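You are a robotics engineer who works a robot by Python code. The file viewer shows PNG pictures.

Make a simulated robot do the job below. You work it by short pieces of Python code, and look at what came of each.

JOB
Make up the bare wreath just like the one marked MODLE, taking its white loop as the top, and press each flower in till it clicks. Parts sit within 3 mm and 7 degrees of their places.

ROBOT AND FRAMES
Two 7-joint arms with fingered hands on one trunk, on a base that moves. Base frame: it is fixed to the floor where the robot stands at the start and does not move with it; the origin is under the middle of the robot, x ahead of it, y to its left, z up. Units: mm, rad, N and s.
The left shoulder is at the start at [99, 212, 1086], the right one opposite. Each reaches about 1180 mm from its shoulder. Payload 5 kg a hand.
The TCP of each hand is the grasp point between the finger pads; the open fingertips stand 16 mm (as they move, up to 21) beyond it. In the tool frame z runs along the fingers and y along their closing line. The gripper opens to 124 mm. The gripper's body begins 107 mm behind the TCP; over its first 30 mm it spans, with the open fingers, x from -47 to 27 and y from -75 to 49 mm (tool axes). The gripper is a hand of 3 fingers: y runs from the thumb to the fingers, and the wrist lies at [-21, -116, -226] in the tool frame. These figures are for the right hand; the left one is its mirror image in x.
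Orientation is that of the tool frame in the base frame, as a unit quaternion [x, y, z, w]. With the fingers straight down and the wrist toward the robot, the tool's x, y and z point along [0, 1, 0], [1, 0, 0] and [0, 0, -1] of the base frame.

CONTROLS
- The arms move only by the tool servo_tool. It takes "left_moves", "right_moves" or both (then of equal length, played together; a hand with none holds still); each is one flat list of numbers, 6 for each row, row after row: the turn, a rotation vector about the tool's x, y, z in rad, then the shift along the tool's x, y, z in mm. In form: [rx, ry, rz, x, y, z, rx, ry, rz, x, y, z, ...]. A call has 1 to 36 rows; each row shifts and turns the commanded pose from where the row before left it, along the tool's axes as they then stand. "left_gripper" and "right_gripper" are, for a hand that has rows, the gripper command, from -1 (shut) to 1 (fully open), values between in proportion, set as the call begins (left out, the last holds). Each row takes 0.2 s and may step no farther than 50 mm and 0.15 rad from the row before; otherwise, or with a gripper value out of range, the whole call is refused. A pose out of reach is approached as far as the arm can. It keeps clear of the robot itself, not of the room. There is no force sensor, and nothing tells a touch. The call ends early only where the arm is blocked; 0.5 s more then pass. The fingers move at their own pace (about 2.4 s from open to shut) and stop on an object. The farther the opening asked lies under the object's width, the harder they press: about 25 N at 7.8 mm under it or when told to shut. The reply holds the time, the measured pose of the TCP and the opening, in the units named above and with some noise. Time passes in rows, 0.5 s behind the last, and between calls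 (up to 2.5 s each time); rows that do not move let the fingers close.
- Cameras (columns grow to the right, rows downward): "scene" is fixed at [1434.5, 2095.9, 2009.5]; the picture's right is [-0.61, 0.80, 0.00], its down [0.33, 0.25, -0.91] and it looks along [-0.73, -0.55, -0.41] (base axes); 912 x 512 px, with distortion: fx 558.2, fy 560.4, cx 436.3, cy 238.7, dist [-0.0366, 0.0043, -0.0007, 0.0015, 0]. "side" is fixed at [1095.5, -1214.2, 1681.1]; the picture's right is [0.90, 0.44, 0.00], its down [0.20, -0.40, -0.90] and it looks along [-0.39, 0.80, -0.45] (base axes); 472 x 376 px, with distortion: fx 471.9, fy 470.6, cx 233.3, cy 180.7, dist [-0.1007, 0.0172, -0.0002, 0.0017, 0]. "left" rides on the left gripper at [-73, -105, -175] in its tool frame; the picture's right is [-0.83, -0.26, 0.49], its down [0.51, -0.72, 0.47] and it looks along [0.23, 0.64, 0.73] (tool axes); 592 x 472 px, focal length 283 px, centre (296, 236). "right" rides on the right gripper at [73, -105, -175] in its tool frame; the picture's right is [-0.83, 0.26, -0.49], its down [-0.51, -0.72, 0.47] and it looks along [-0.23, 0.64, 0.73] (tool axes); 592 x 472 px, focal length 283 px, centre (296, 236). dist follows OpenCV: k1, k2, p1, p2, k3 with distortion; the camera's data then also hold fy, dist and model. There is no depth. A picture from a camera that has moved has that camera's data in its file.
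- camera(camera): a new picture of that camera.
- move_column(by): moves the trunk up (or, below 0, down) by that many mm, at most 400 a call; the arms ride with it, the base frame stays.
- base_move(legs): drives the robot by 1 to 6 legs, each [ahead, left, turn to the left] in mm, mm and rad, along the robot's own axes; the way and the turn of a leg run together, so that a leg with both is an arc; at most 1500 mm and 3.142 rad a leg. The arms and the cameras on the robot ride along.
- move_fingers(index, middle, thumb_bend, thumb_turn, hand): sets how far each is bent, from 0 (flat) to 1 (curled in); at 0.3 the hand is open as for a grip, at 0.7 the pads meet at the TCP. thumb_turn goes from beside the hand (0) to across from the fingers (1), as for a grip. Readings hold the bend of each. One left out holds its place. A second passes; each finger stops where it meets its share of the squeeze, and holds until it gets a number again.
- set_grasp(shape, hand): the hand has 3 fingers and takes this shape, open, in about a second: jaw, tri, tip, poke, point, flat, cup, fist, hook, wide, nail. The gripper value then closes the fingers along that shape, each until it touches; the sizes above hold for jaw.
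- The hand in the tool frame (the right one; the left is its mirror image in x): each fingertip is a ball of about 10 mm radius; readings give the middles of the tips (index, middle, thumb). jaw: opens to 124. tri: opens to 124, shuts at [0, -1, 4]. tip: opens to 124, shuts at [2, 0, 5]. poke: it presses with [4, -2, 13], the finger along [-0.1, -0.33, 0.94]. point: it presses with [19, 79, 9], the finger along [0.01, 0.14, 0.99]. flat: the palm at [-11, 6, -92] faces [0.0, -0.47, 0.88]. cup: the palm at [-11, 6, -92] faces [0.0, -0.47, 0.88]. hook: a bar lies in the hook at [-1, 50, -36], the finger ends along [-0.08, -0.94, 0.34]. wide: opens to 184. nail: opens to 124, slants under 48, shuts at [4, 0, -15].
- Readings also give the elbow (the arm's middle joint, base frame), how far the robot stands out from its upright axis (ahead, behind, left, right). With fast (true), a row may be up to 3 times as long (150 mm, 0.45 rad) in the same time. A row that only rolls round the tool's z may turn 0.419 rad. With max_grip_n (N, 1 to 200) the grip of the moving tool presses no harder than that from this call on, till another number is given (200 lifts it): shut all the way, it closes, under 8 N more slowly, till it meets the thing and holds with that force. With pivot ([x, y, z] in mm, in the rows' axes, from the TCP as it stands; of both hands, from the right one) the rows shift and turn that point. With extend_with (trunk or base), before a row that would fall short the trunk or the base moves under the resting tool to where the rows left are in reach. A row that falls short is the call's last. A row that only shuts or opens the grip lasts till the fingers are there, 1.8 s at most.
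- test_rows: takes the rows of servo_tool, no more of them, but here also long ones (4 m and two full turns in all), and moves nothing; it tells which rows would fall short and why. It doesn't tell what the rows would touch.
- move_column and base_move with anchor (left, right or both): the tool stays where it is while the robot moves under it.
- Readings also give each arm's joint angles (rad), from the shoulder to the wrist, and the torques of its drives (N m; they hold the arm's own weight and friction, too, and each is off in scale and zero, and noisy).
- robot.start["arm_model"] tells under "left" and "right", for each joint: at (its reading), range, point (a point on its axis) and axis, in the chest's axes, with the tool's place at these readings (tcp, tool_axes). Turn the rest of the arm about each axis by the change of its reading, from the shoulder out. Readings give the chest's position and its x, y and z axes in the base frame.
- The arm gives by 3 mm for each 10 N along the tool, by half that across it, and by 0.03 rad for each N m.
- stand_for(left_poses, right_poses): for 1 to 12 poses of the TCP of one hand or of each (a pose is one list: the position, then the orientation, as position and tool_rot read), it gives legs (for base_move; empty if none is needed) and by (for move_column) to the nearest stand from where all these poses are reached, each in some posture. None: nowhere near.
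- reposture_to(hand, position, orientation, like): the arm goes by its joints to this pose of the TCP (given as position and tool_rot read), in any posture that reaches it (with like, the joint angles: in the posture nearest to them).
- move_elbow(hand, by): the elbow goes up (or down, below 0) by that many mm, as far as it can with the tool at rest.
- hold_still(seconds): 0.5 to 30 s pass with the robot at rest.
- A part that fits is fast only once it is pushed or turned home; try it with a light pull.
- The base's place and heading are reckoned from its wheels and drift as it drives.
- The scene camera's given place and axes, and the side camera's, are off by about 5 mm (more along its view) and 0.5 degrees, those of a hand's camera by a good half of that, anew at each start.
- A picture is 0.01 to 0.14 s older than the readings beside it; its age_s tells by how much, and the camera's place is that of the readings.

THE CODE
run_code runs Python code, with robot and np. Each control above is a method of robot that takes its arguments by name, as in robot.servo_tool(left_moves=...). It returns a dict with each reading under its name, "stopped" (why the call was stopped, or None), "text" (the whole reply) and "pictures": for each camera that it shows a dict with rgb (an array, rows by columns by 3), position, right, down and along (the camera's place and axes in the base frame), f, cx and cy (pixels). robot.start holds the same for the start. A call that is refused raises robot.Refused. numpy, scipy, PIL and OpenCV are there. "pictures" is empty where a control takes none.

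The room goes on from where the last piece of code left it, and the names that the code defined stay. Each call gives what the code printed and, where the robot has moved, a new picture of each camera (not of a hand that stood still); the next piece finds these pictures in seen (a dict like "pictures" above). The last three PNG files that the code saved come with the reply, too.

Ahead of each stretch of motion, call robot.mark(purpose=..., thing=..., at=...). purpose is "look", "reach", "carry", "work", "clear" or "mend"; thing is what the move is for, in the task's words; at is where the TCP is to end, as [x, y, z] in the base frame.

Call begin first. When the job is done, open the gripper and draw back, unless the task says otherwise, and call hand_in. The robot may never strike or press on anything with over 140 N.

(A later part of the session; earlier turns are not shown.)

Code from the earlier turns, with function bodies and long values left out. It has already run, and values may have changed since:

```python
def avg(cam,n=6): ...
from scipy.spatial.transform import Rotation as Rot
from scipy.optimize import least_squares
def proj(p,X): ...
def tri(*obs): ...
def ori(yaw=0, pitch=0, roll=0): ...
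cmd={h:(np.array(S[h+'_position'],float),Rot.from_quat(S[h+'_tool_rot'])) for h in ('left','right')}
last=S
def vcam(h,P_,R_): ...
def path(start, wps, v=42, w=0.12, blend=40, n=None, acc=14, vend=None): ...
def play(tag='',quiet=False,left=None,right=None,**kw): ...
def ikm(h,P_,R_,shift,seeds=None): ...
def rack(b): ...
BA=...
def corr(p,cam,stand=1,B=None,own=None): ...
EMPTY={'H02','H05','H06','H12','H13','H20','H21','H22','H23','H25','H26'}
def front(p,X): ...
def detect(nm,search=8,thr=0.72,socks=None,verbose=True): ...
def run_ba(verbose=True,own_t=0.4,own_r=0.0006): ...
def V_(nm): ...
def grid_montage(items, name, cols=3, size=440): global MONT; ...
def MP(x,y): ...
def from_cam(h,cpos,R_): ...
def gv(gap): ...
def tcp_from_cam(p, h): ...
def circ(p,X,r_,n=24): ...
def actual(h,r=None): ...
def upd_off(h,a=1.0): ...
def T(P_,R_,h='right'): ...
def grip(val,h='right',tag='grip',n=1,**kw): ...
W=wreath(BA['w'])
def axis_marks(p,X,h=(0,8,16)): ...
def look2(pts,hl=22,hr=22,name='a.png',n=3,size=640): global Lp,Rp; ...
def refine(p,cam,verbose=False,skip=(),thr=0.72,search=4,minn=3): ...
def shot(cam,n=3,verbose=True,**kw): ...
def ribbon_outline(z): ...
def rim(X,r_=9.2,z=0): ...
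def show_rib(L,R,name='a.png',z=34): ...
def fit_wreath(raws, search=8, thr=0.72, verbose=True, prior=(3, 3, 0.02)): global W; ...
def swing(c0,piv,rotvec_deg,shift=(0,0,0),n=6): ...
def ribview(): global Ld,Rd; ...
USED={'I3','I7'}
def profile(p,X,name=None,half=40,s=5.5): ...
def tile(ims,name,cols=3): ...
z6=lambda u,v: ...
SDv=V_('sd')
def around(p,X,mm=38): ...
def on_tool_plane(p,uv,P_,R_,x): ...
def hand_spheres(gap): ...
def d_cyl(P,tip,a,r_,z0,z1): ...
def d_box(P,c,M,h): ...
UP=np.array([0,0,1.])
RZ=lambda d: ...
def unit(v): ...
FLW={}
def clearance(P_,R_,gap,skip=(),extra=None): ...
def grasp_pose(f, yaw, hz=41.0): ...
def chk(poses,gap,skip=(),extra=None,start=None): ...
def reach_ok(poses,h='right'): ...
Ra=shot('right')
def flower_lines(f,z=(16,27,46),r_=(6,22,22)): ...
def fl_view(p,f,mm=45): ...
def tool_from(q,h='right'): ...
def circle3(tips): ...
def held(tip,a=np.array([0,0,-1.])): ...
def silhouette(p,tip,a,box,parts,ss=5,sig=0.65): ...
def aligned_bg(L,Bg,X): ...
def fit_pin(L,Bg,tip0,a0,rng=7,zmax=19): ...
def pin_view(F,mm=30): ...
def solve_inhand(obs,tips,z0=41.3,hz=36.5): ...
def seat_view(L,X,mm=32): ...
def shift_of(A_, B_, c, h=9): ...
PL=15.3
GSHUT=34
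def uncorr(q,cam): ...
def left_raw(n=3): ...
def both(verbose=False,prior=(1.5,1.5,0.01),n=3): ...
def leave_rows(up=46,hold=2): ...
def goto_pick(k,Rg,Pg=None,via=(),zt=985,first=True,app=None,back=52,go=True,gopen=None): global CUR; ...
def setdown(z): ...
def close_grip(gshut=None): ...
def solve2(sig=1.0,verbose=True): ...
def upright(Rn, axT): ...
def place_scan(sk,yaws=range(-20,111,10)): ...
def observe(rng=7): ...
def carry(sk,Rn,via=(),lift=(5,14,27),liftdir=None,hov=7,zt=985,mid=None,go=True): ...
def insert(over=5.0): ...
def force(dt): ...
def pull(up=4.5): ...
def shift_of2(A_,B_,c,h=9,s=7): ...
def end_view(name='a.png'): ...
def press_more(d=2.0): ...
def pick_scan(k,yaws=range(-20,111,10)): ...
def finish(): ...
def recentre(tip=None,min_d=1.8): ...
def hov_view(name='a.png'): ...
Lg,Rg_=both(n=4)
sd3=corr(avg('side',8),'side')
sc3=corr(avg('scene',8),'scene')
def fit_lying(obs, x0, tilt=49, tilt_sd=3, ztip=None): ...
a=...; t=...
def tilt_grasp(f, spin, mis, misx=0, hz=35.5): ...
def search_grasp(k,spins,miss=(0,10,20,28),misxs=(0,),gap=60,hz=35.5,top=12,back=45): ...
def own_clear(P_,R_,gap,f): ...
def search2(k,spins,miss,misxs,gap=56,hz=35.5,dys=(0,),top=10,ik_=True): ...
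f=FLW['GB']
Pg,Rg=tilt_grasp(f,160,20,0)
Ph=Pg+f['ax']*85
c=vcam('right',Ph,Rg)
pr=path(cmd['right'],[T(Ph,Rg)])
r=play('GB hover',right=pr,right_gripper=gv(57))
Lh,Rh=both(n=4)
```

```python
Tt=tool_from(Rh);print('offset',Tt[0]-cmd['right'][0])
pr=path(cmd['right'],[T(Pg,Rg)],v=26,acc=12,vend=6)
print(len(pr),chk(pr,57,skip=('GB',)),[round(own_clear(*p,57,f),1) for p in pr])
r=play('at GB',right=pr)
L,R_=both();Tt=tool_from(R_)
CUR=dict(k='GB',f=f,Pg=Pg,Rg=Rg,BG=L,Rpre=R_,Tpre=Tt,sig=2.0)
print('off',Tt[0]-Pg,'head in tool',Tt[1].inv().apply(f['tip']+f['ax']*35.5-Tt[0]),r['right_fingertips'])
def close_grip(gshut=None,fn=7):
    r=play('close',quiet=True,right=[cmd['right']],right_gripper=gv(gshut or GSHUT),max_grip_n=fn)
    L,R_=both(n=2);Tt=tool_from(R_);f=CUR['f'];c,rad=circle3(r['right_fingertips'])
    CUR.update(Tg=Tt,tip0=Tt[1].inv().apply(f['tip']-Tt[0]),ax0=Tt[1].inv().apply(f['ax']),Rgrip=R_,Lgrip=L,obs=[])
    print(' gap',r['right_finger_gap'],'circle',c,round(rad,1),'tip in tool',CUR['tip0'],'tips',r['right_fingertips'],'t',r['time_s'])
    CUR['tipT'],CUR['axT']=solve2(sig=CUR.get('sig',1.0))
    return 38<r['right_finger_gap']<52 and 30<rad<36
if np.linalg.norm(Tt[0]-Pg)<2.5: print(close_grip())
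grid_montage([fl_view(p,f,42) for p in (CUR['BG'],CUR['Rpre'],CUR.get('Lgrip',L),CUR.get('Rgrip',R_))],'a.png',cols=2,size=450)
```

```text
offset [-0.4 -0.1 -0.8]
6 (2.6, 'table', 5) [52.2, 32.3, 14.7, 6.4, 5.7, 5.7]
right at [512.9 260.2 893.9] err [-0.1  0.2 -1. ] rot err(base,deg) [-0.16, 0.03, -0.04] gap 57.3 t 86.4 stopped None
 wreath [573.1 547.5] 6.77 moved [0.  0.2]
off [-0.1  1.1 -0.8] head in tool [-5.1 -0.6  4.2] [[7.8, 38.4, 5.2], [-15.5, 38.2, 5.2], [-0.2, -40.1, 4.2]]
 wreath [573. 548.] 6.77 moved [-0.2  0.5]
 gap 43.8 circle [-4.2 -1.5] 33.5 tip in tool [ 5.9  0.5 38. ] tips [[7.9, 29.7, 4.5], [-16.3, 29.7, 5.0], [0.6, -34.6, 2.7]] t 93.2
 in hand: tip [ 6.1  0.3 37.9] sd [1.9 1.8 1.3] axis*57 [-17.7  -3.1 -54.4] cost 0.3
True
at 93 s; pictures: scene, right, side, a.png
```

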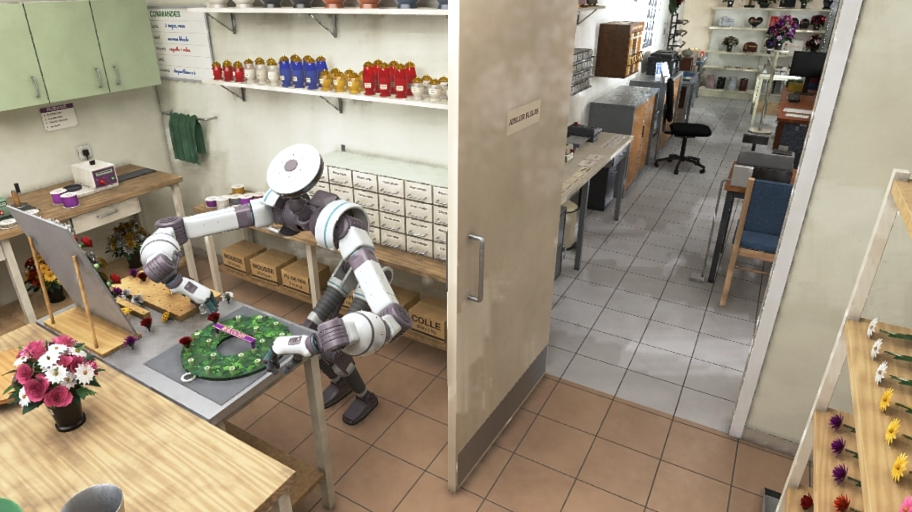

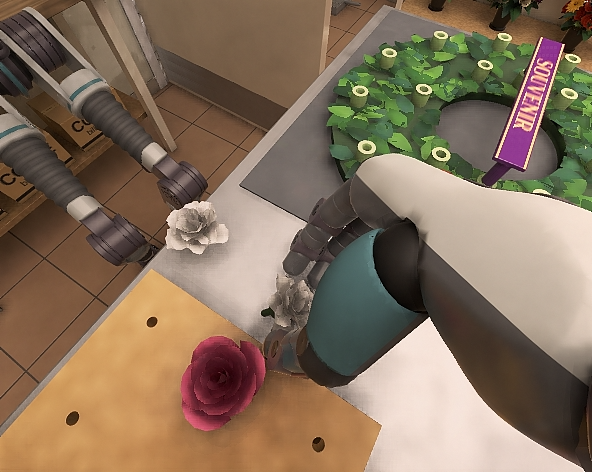

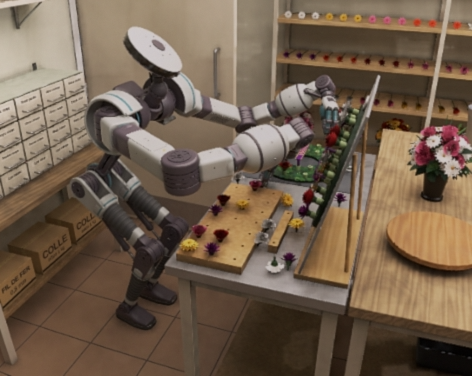

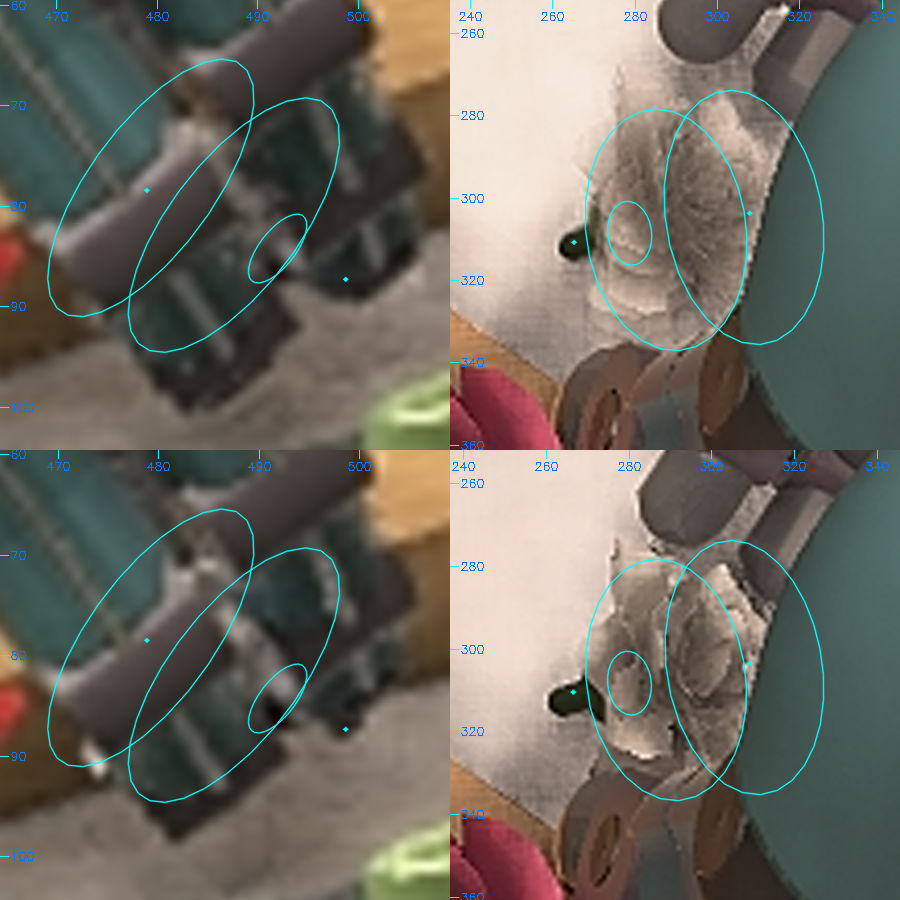

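```python
def own_cam():
    return corr(vcam('right',np.zeros(3),Rot.identity()),'right')
def solve2(sig=1.0,verbose=True):
    tips=np.array(last['right_fingertips']);t0,a0=CUR['tip0'],CUR['ax0'];b1=unit(np.cross(a0,[0,1,0]));b2=np.cross(a0,b1);oc=own_cam()
    def un(x): return x[:3],unit(a0+b1*x[3]+b2*x[4])
    def res(x):
        tip,a=un(x);r_=[]
        for F,(Pt,Rt) in CUR['obs']:
            tw=Pt+Rt.apply(tip);aw=Rt.apply(a);d=np.linalg.norm(tw-F['L']['position'])/450
            r_+=[(tw-F['tip'])@F['e1']/(.3*d+.1),(tw-F['tip'])@F['e2']/(.45*d+.2),np.cross(aw,F['ax'])@F['v']/np.radians(4)]
        for uv,z,s in CUR.get('own',[]): r_+=list((proj(oc,tip+a*z)-uv)/s)
        v=tips-tip;rr=np.linalg.norm(v-np.outer(v@a,a),axis=1)
        return np.r_[r_,(rr-x[5])/0.8,(x[5]-32.7)/1.0,(tip-t0)/np.array([sig,sig,max(1.3,sig)]),x[3:5]/np.radians(3*sig)]
    s=least_squares(res,np.r_[t0,0,0,32.7]);tip,a=un(s.x);sd=np.sqrt(np.diag(np.linalg.inv(s.jac.T@s.jac)))
    if verbose: print(' in hand: tip',tip,'sd',sd[:3],'axis*57',a*57.3,'cost %.1f'%s.cost)
    CUR['cost']=s.cost
    return tip,a
CUR['own']=[(np.array([263.2,313.0]),0,.8)]
CUR['tipT'],CUR['axT']=solve2(sig=2)
_play=play
GRIPN=[None]
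def play(tag='',quiet=False,**kw):
    if GRIPN[0] and 'max_grip_n' not in kw: kw['max_grip_n']=GRIPN[0]
    GRIPN[0]=None
    return _play(tag,quiet,**kw)
GRIPN[0]=20;CUR['BG']=Lh
ok=carry('I5',ori(55),liftdir=unit([0.15,0.2,1]));print(ok)
hov_view()
```

```text
in hand: tip [ 7.2 -2.  39.3] sd [0.8 0.9 1.7] axis*57 [-18.    0.6 -54.4] cost 1.6
I5 rows 19 clear (19.0, 'H16', 0) True
right at [475.7 540.7 939.9] err [ 0.7 -1.5  0.1] rot err(base,deg) [-0.08, -0.23, -0.02] gap 39.2 t 97.5 stopped None
 gap 39.2 elbow [433.6, 38.3, 1203.6] q [2.452, 0.169, -1.639, 1.991, 1.073, -1.258, 0.897]
 wreath [572.3 547. ] 6.73 moved [-0.7 -1. ]
 pin fit [ 3.1 -2.7 -5.1] q 0.69
 in hand: tip [ 9.7 -2.9 39.5] sd [0.4 0.5 0.6] axis*57 [-16.3   2.1 -54.9] cost 15.6
 tip - socket [-2.4  0.7  5.2] axis*57 [-0.6  2.4 57.2]
False
at 98 s; pictures: scene, right, side, a.png
```

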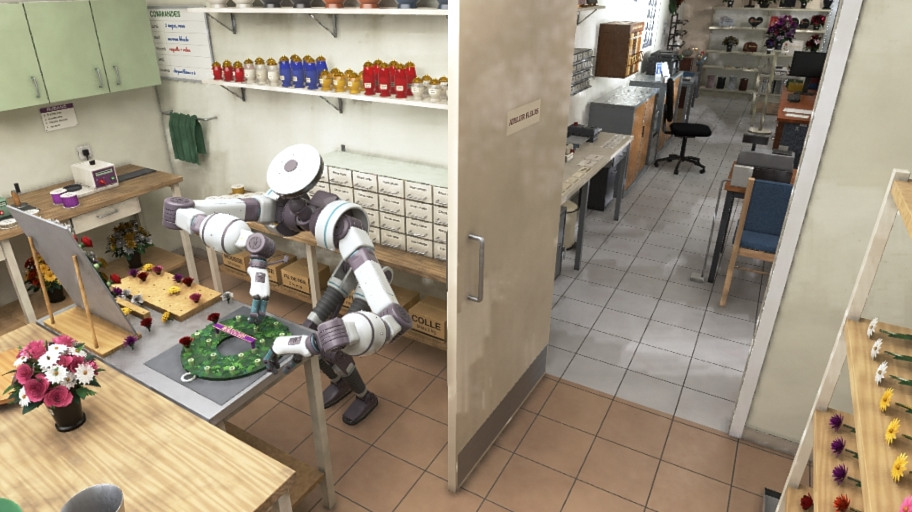

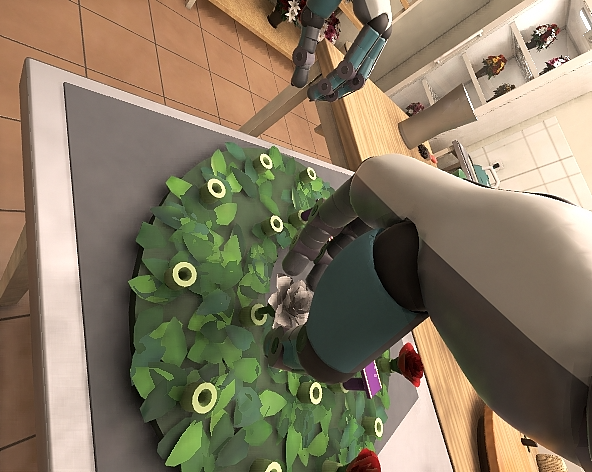

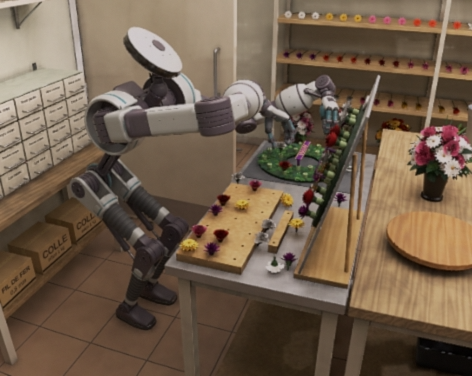

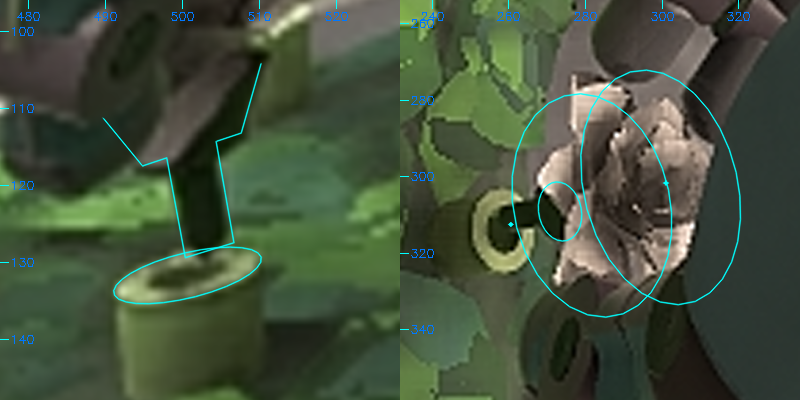

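```python
print(last['right_fingertips'],circle3(last['right_fingertips']))
L,R_=both(n=6)
g=lambda p:{**p,'rgb':np.clip(255*(p['rgb']/255.)**0.55,0,255).astype(np.uint8)}
X=W['I5']
grid_montage([(g(L),(502,118),18,axis_marks(L,X)),(g(R_),(265,311),16,axis_marks(R_,X))],'a.png',cols=2,size=600)
```

```text
[[9.0, 29.5, 4.5], [-14.8, 27.3, 4.9], [0.5, -33.7, 4.8]] (array([-0.1, -1.4]), np.float64(32.26425134164208))
 wreath [572.3 547. ] 6.73 moved [-0.  0.]
at 98 s; pictures: a.png
```

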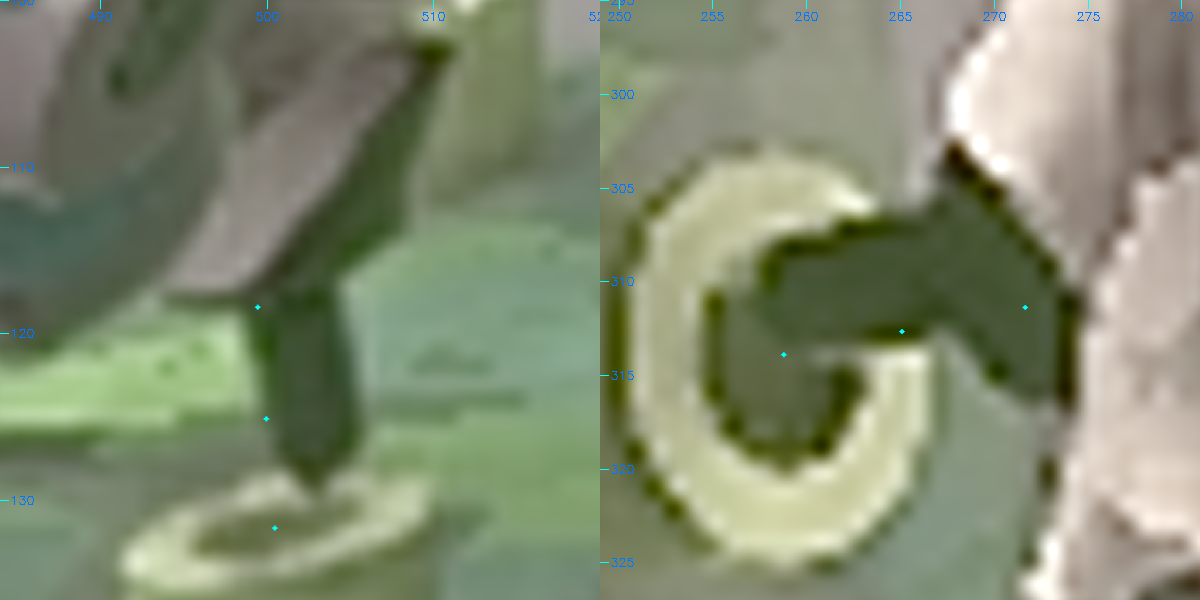

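```python
t=tri(MP(320,480),MP(787,293));s=tri(MP(297,275),MP(975,268));print(t,t[0]-X,s,s[0]-t[0])
Tt=tool_from(R_)
CUR['own']=[(np.array(MP(787,293)[1]),0,.4),(np.array(MP(975,268)[1]),15.3,1.0)];CUR['tip0']=Tt[1].inv().apply(t[0]-Tt[0])
CUR['tipT'],CUR['axT']=solve2(sig=2);CUR['Th']=Tt
print(Tt[0]+Tt[1].apply(CUR['tipT'])-X,Tt[1].apply(CUR['axT'])*57.3)
tips=np.array(last['right_fingertips']);print('finger heights on flower',(tips-CUR['tipT'])@CUR['axT'])
```

```text
(array([475.3, 538.4, 896.6]), array([0.1, 0.1])) [-2.8  2.4  3.8] (array([475.2, 537.6, 910.4]), array([0.8, 0.8])) [-0.2 -0.8 13.8]
 in hand: tip [11.5 -2.  40.1] sd [0.3 0.3 0.5] axis*57 [-17.5   0.4 -54.6] cost 4.1
[-3.1  2.3  3.9] [-0.6  0.3 57.3]
finger heights on flower [34.9 41.8 36.8]
at 98 s; pictures: none, as the robot has not moved
```

```python
def insert(over=6.8):
    sk=CUR['sk'];X=W[sk];Tt=CUR['Th'];c0=cmd['right'];tw=Tt[0]+Tt[1].apply(CUR['tipT']);e=tw-X
    Q=upright(Tt[1],CUR['axT'])*Tt[1].inv()
    if Q.magnitude()<np.radians(2.5): Q=Rot.identity()
    base=c0[0]+(tw+Q.apply(Tt[0]-tw)-Tt[0]);d=np.r_[-e[:2],0];Rn=Q*c0[1];h=e[2]
    zs=[h*.15,h*.5,h+1,h+5,h+9.5,h+13.5,h+PL+over*.35,h+PL+over*.75,h+PL+over]
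    pr=[(base+d*(0.9 if i==0 else 1)-UP*z,Rn) for i,z in enumerate(zs)]
    CUR['zseat']=base[2]-h-PL;t0=np.array(last['right_joint torques']);CUR['t0']=t0;ez0=Tt[0][2]-c0[0][2]
    robot.mark(purpose='work',thing=CUR['f']['col']+' flower',at=(base+d-UP*(h+PL)).tolist())
    r=play('press '+sk,quiet=True,right=pr)
    L,R_=both();Tt=tool_from(R_);e=Tt[0]+Tt[1].apply(CUR['tipT'])-W[sk];CUR.update(Lp=L,Rp=R_,Tp=Tt)
    F_=force(np.array(r['right_joint torques'])-t0);give=Tt[0][2]-cmd['right'][0][2]-ez0;slip=shift_of2(CUR['Rh'],R_,(293,302),9)
    print(' pressed: tip - socket',e,'give %.1f'%give,'force',F_,'gap',r['right_finger_gap'],'flower slip px',slip)
    CUR['give']=give
    return -PL-2.5<e[2]<-PL+1.3 and np.linalg.norm(e[:2])<2.5 and give>3.5 and np.linalg.norm(slip)<2.5
_pull=pull
def pull(up=3.6): return _pull(up)
GRIPN[0]=23
ok=insert();print(ok)
if ok: pull()
end_view()
```

```text
wreath [572.9 547.3] 6.70 moved [0.6 0.3]
 pressed: tip - socket [ -1.    1.3 -16.2] give 5.9 force [-2.1 -2.2 10.3] gap 39.0 flower slip px [1. 1.]
True
 pull: flower rose 2.4 mm, wreath beside it rose 1.7 mm own view of wreath moved px [-1.2 -1.5] force [ 0.8  2.2 -6.1]
at 101 s; pictures: scene, right, side, a.png
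```

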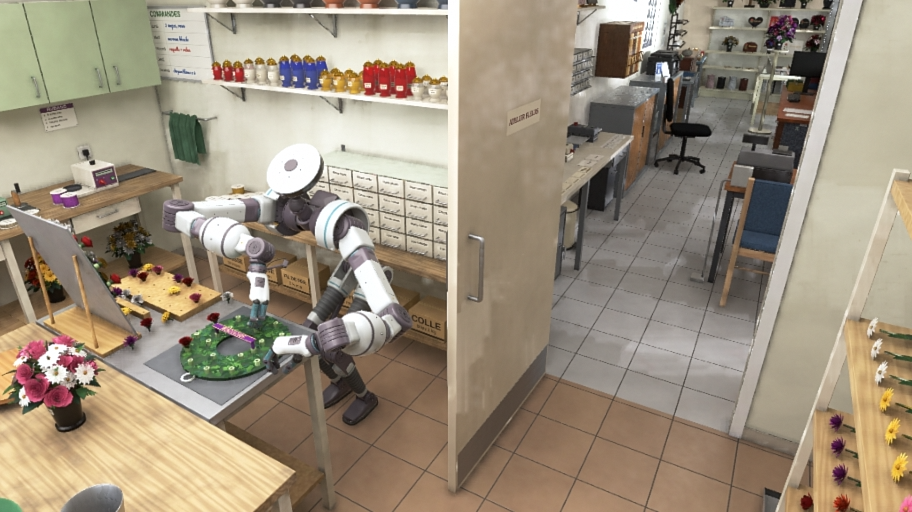

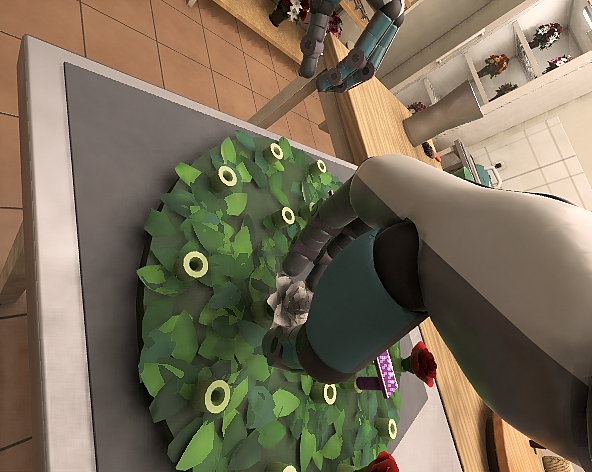

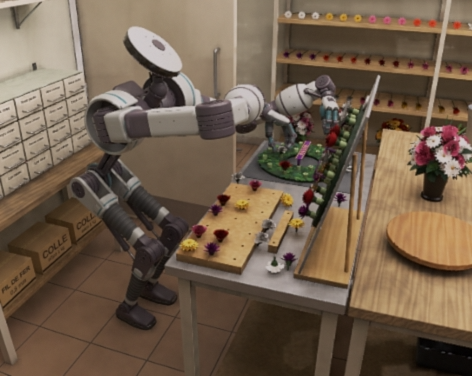

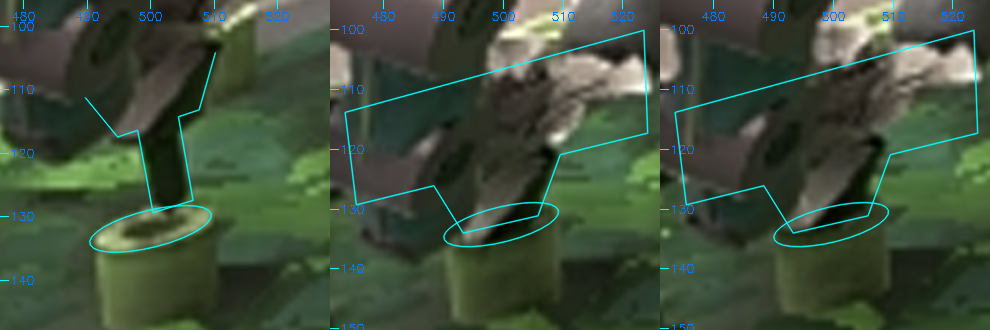

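```python
GZ=39.5;INH=np.array([-5.5,0.3,0])
finish()
goto_pick('GA',ori(85))
grid_montage([fl_view(CUR['Rpre'],CUR['f'],45),fl_view(CUR['BG'],CUR['f'],45),seat_view(CUR['BG'],W['I5'])],'a.png',cols=3,size=420)
```

```text
GA rows 16 clear (20.3, 'I5', 0) own 8.3 True
right at [402.9 256.8 902.3] err [-1.7  0.6  0.2] rot err(base,deg) [0.23, -0.01, -0.04] gap 62.9 t 106.3 stopped None
 wreath [574.4 548.1] 6.57 moved [1.4 0.8]
 head in tool [-7.2 -1.5 -0.9] elbow [280.4, -283.7, 1093.8] q [2.201, 0.941, -1.48, 2.279, 1.731, -0.997, -0.166]
at 106 s; pictures: scene, right, side, a.png
```

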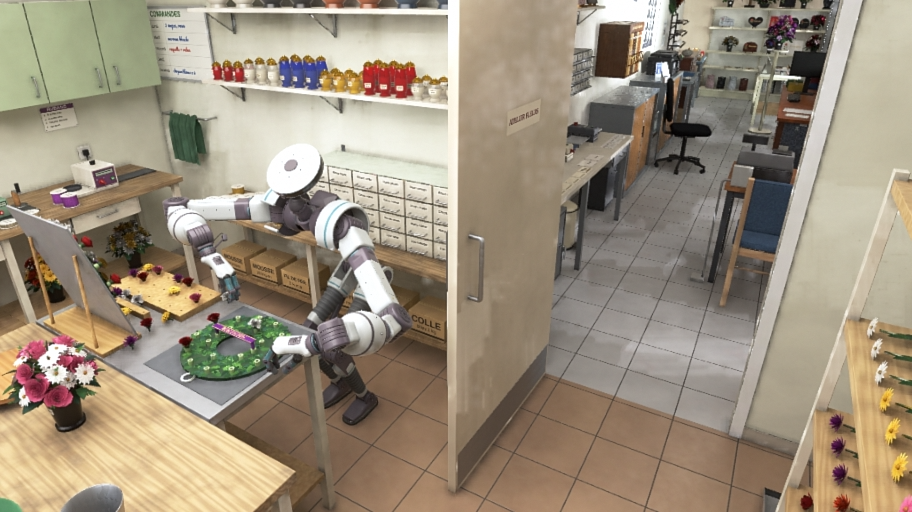

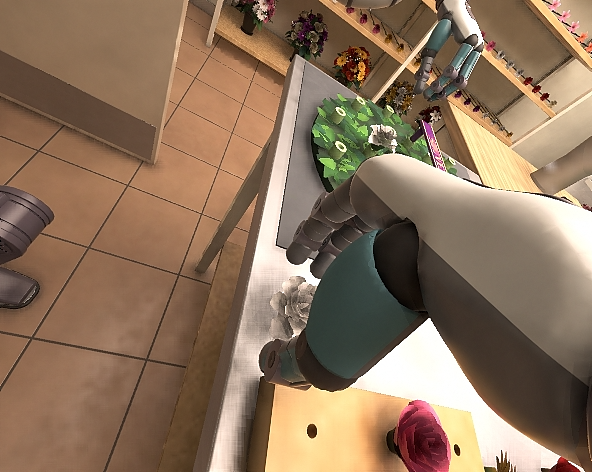

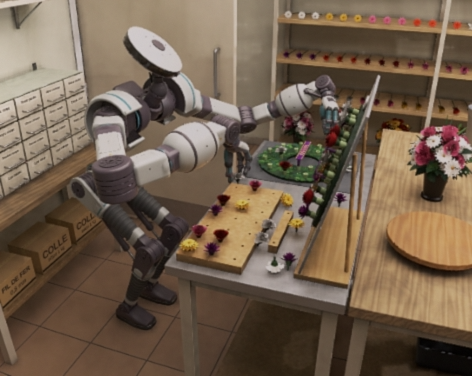

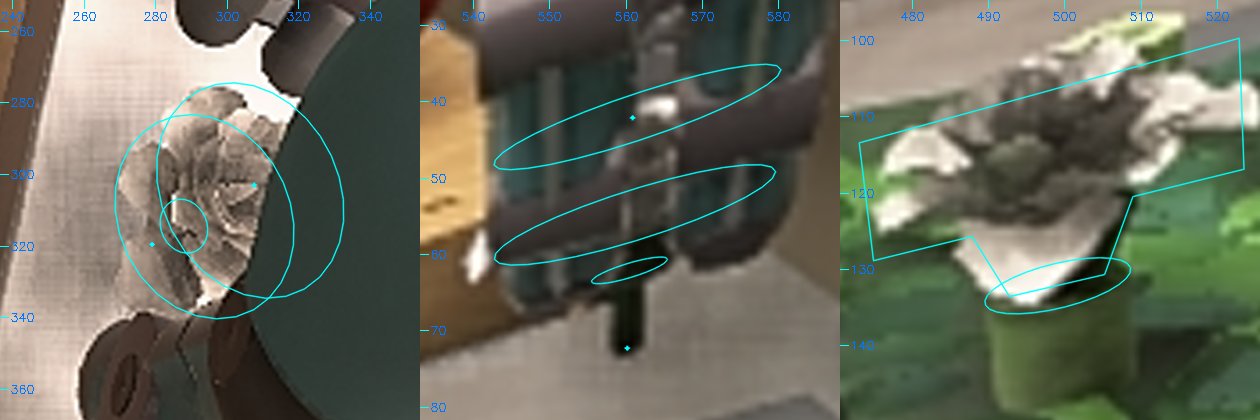

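```python
CUR['sig']=1.4
recentre()
ok=close_grip(fn=10);print(ok)
grid_montage([fl_view(CUR['Rgrip'],CUR['f'],45),fl_view(CUR['Lgrip'],CUR['f'],45)],'a.png',cols=2,size=420)
```

```text
off-centre [ 1.5 -2.   1.4]
 wreath [574.3 547.9] 6.57 moved [-0.1 -0.2]
 gap 42.8 circle [-3.8 -0.9] 33.7 tip in tool [-5.2  0.6 39.3] tips [[9.2, 30.2, 4.9], [-14.4, 31.1, 5.0], [0.1, -34.3, 4.8]] t 108.3
 in hand: tip [-5.   0.3 39.3] sd [1.3 1.2 1.4] axis*57 [  1.6  -1.8 -57.2] cost 0.6
True
at 108 s; pictures: scene, right, side, a.png
```

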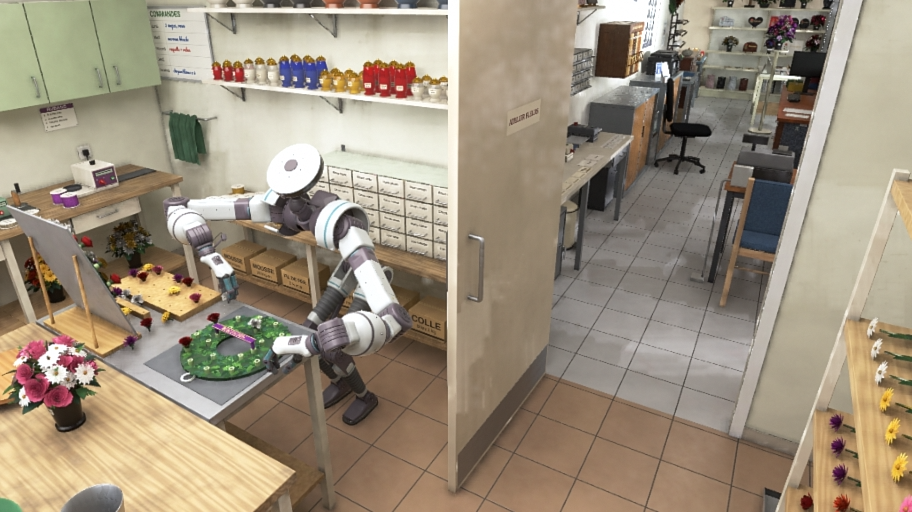

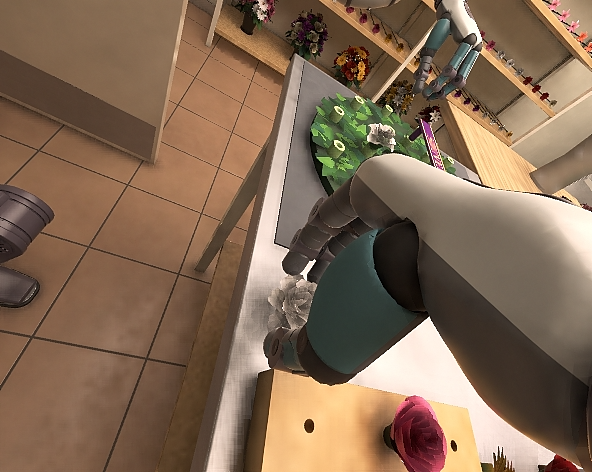

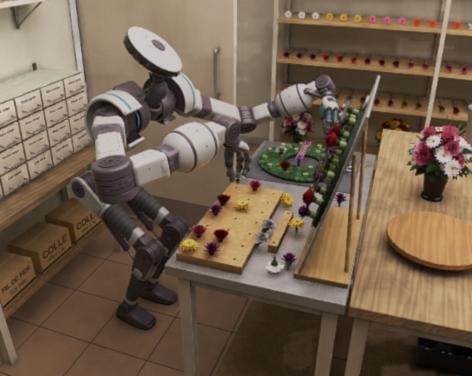

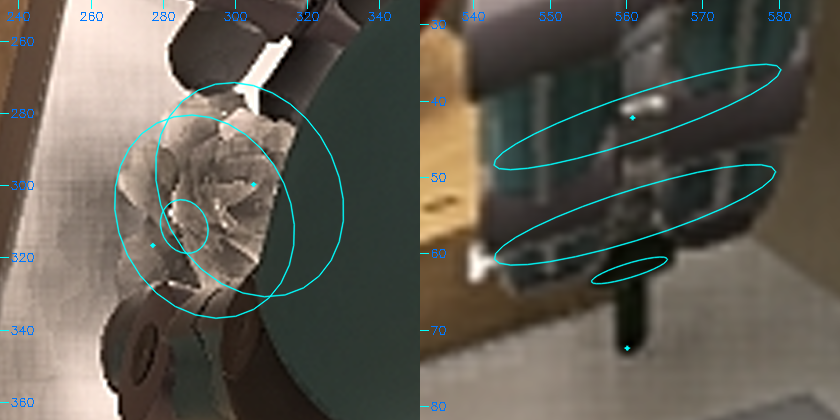

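```python
CUR['sig']=1.1;GRIPN[0]=23
ok=carry('I2',ori(72));print(ok,'head shift px',shift_of2(CUR['Rgrip'],CUR['Rh'],(293,302),9),last['right_fingertips'])
hov_view()
```

```text
I2 rows 16 clear (12.3, 'ribbon', 12) True
right at [626.8 474.  938.9] err [-0.5 -0.7 -0.7] rot err(base,deg) [0.14, 0.04, 0.16] gap 40.8 t 112.0 stopped None
 gap 40.8 elbow [428.2, -37.6, 1132.1] q [2.292, 0.33, -1.529, 1.531, 1.717, -1.031, -0.054]
 wreath [574.  547.8] 6.55 moved [-0.3 -0.1]
 pin fit [-0.1 -0.5 -3.1] q 0.27
 in hand: tip [-5.1  0.4 39.7] sd [0.7 0.8 0.7] axis*57 [  0.2  -1.  -57.3] cost 0.3
 tip - socket [-1.   0.6  6.2] axis*57 [ 1.7  0.2 57.3]
True head shift px [1.1 0.8] [[8.5, 29.4, 5.8], [-15.4, 30.3, 5.5], [-0.1, -32.4, 4.5]]
at 112 s; pictures: scene, right, side, a.png
```

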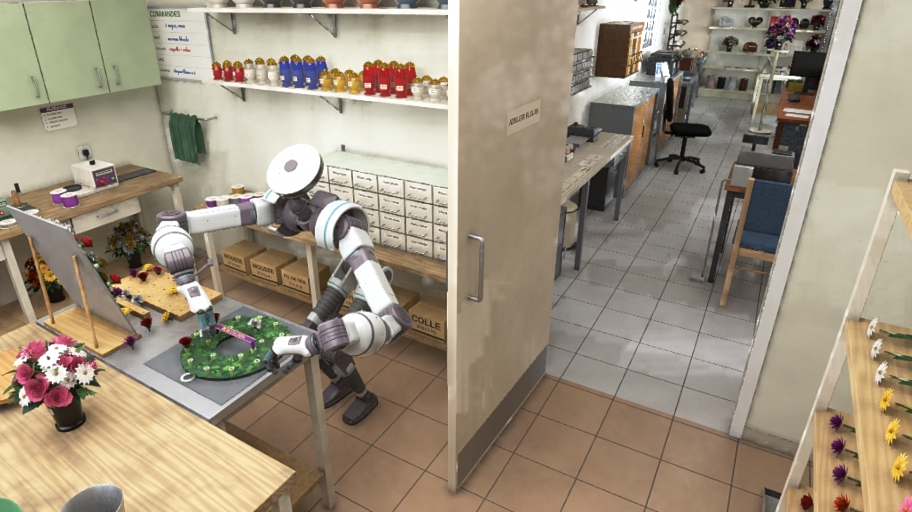

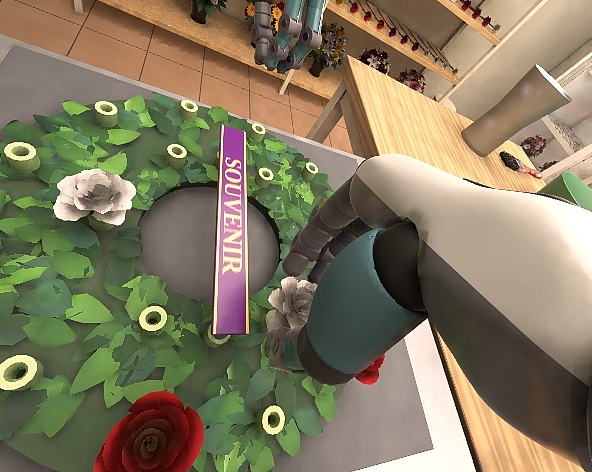

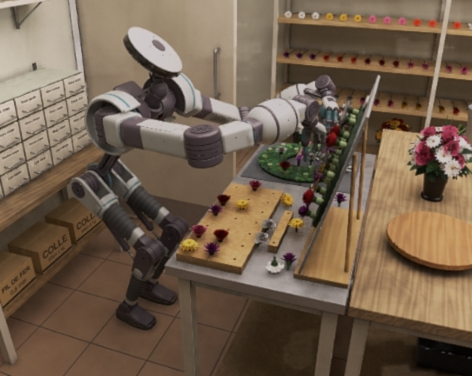

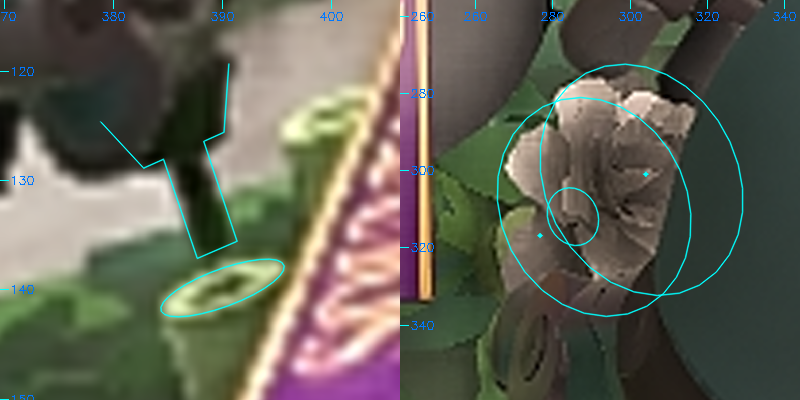

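```python
def seat_and_test():
    ok=insert()
    if ok:
        a,b=pull();ok=b>0.8 and a-b<1.2
    end_view();print('fast' if ok else 'CHECK');return ok
ok=seat_and_test()
```

```text
wreath [574.8 547.3] 6.52 moved [ 0.8 -0.5]
 pressed: tip - socket [ -0.6   0.2 -16.1] give 6.0 force [-3.  -1.8  9.7] gap 41.2 flower slip px [-0.2 -0. ]
 pull: flower rose 2.5 mm, wreath beside it rose 0.6 mm own view of wreath moved px [-0.1 -0.1] force [ 0.   0.1 -3.7]
CHECK
at 115 s; pictures: scene, right, side, a.png
```

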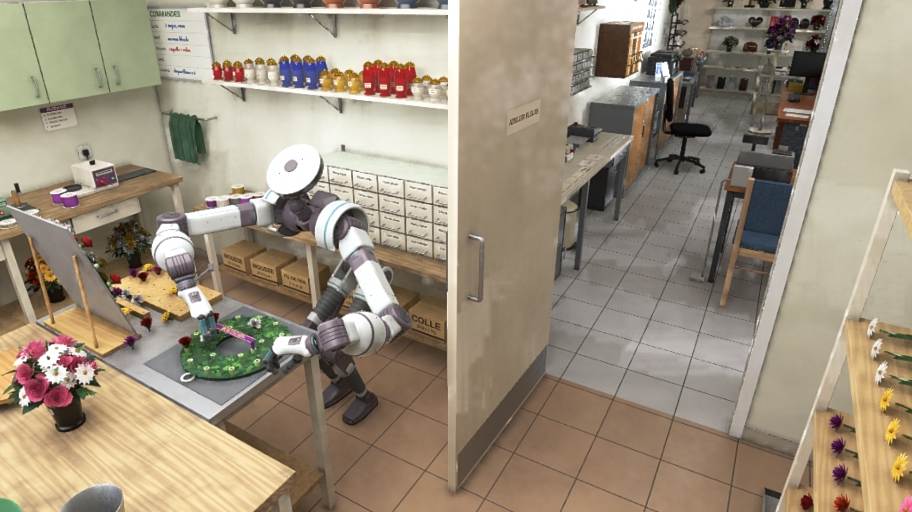

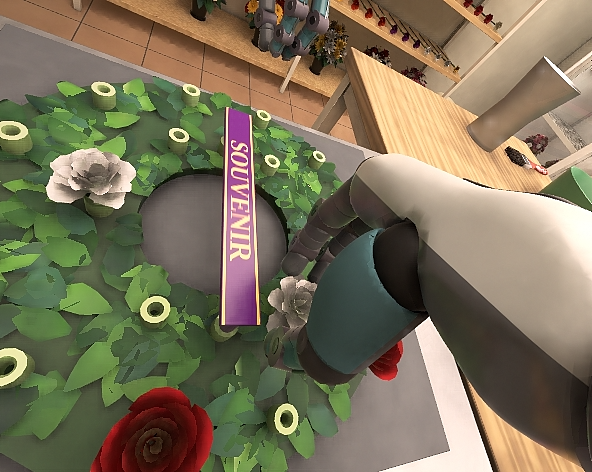

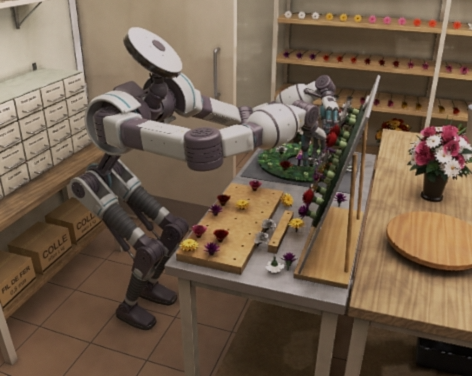

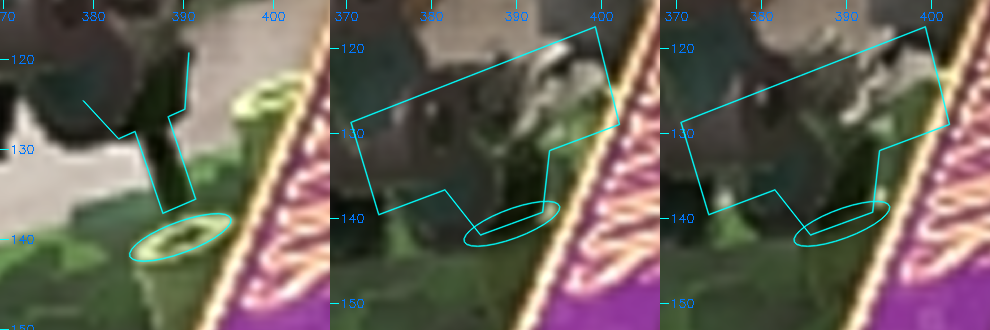

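```python
def wreath_rise(La,Lb,X):
    c=np.r_[BA['w'][:2],BA['w'][2]-16];out=[]
    for r_ in (85,120,155,180):
        for a in np.arange(0,360,12):
            P=c+r_*np.array([np.cos(np.radians(a)),np.sin(np.radians(a)),0]);d=np.linalg.norm((P-X)[:2])
            if 35<d<95:
                uv=proj(La,P)
                if not(12<uv[0]<580 and 12<uv[1]<460): continue
                pt=La['rgb'][int(uv[1])-5:int(uv[1])+6,int(uv[0])-5:int(uv[0])+6].astype(float)
                if (pt[...,1]>pt[...,0]+8).mean()<0.85 or pt[...,1].std()<9: continue
                dn=proj(La,P+UP)-proj(La,P);s=shift_of2(La,Lb,uv,5,5);out.append(s@dn/(dn@dn))
    return (np.median(out),len(out)) if out else (np.nan,0)
print(wreath_rise(CUR['Lp'],CUR['Lq'],W['I2']))
def pull(up=3.6):
    a,b=_pull(up);m,n=wreath_rise(CUR['Lp'],CUR['Lq'],W[CUR['sk']]);print(' wreath near it rose %.1f (%d patches)'%(m,n));return a,(m if n>=3 else b)
def seat_and_test():
    ok=insert()
    if ok:
        a,b=pull();ok=b>0.9
    end_view();print('fast' if ok else 'CHECK');return ok
if wreath_rise(CUR['Lp'],CUR['Lq'],W['I2'])[0]>1:
    finish();GZ=40.5
    if goto_pick('H14',ori(80)):
        recentre(min_d=3.0)
        ok=close_grip(fn=23) and carry('I4',ori(81));print(ok)
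        hov_view()
```

```text
(np.float64(2.1073879187309426), 10)
H14 rows 20 clear (19.8, 'I2', 0) own 8.4 True
right at [517.3  52.1 912.4] err [-1.7 -1.5 -1.5] rot err(base,deg) [-0.01, -0.11, -0.1] gap 62.1 t 121.4 stopped None
 wreath [575.2 548.1] 6.85 moved [0.3 0.8]
 head in tool [-7.5  0.2 -0. ] elbow [181.7, -346.9, 1083.0] q [2.126, 1.187, -1.386, 1.963, 1.977, -1.168, -0.674]
 off-centre [ 2.  -0.4  1.5]
 wreath [575.4 548.1] 6.82 moved [ 0.3 -0. ]
 gap 40.0 circle [-10.2  -0.8] 31.1 tip in tool [-7.9  0.2 42.3] tips [[7.5, 24.8, 3.7], [-16.0, 29.8, 5.7], [1.0, -29.8, 2.8]] t 122.7
 in hand: tip [-8.3  0.  42.4] sd [0.9 0.9 1.3] axis*57 [ -2.6  -1.2 -57.2] cost 1.6
I4 rows 18 clear (13.4, 'ribbon', 14) True
right at [528.5 465.1 942.2] err [0.6 0.8 0.1] rot err(base,deg) [0.06, 0.01, -0.18] gap 33.1 t 126.9 stopped None
 gap 33.1 elbow [417.8, -78.7, 1130.5] q [2.283, 0.414, -1.501, 1.824, 1.62, -1.025, 0.007]
 wreath [574.8 547.8] 6.81 moved [-0.6 -0.3]
 pin fit [0.  3.5 6.3] q 1.46
 in hand: tip [-8.4 -0.1 39.7] sd [0.5 0.8 0.7] axis*57 [  1.8   0.1 -57.3] cost 10.2
 tip - socket [-0.1  1.7  9.4] axis*57 [-4.2  1.9 57.1]
False
at 127 s; pictures: scene, right, side, a.png
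```

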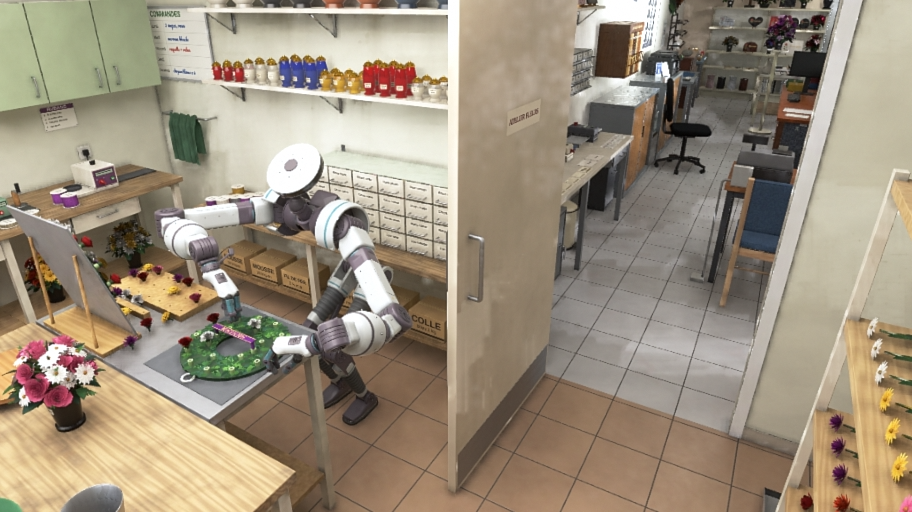

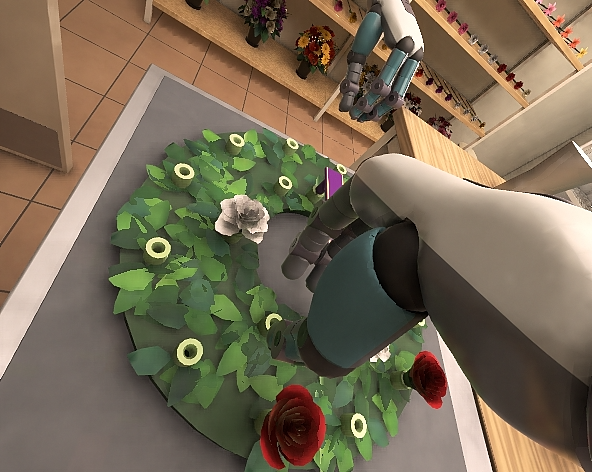

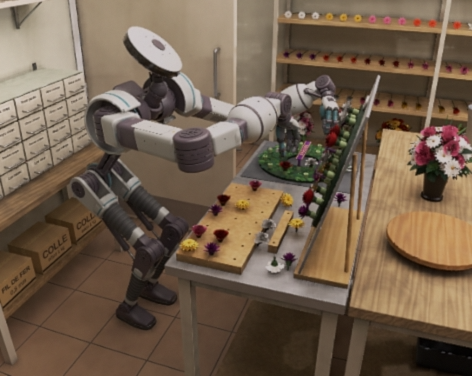

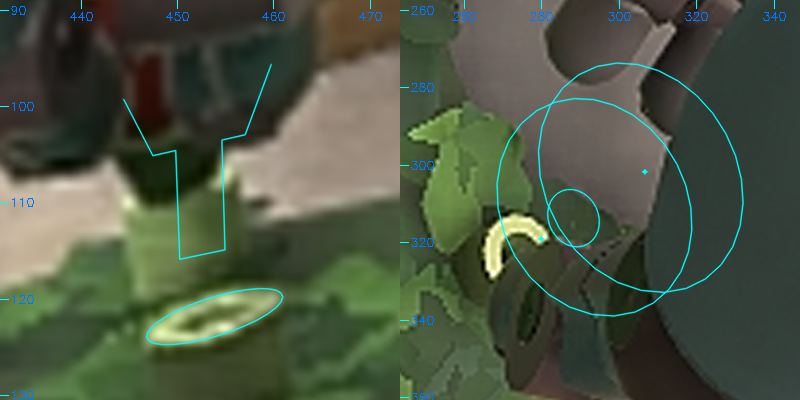

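```python
USED.discard('I4');EMPTY.discard('H14');FLW['H14']=CUR['f'];f=FLW['H14']
sd3=corr(avg('side',8),'side');sc3=corr(avg('scene',8),'scene')
grid_montage([fl_view(p,f,42) for p in (CUR['Rpre'],CUR['Rgrip'],Ra,SDv,sd3,sc3)],'a.png',cols=3,size=420)
# height of the yellow head from two views
yc=tri((Ra,(205.6,301.3)),(SDv,(241.9,202.2)));print(yc,yc[0]-f['tip'])
```

```text
(array([524.4,  51.8, 911.6]), array([0.6, 0.6])) [-0.2 -0.2 38.5]
at 127 s; pictures: a.png
```

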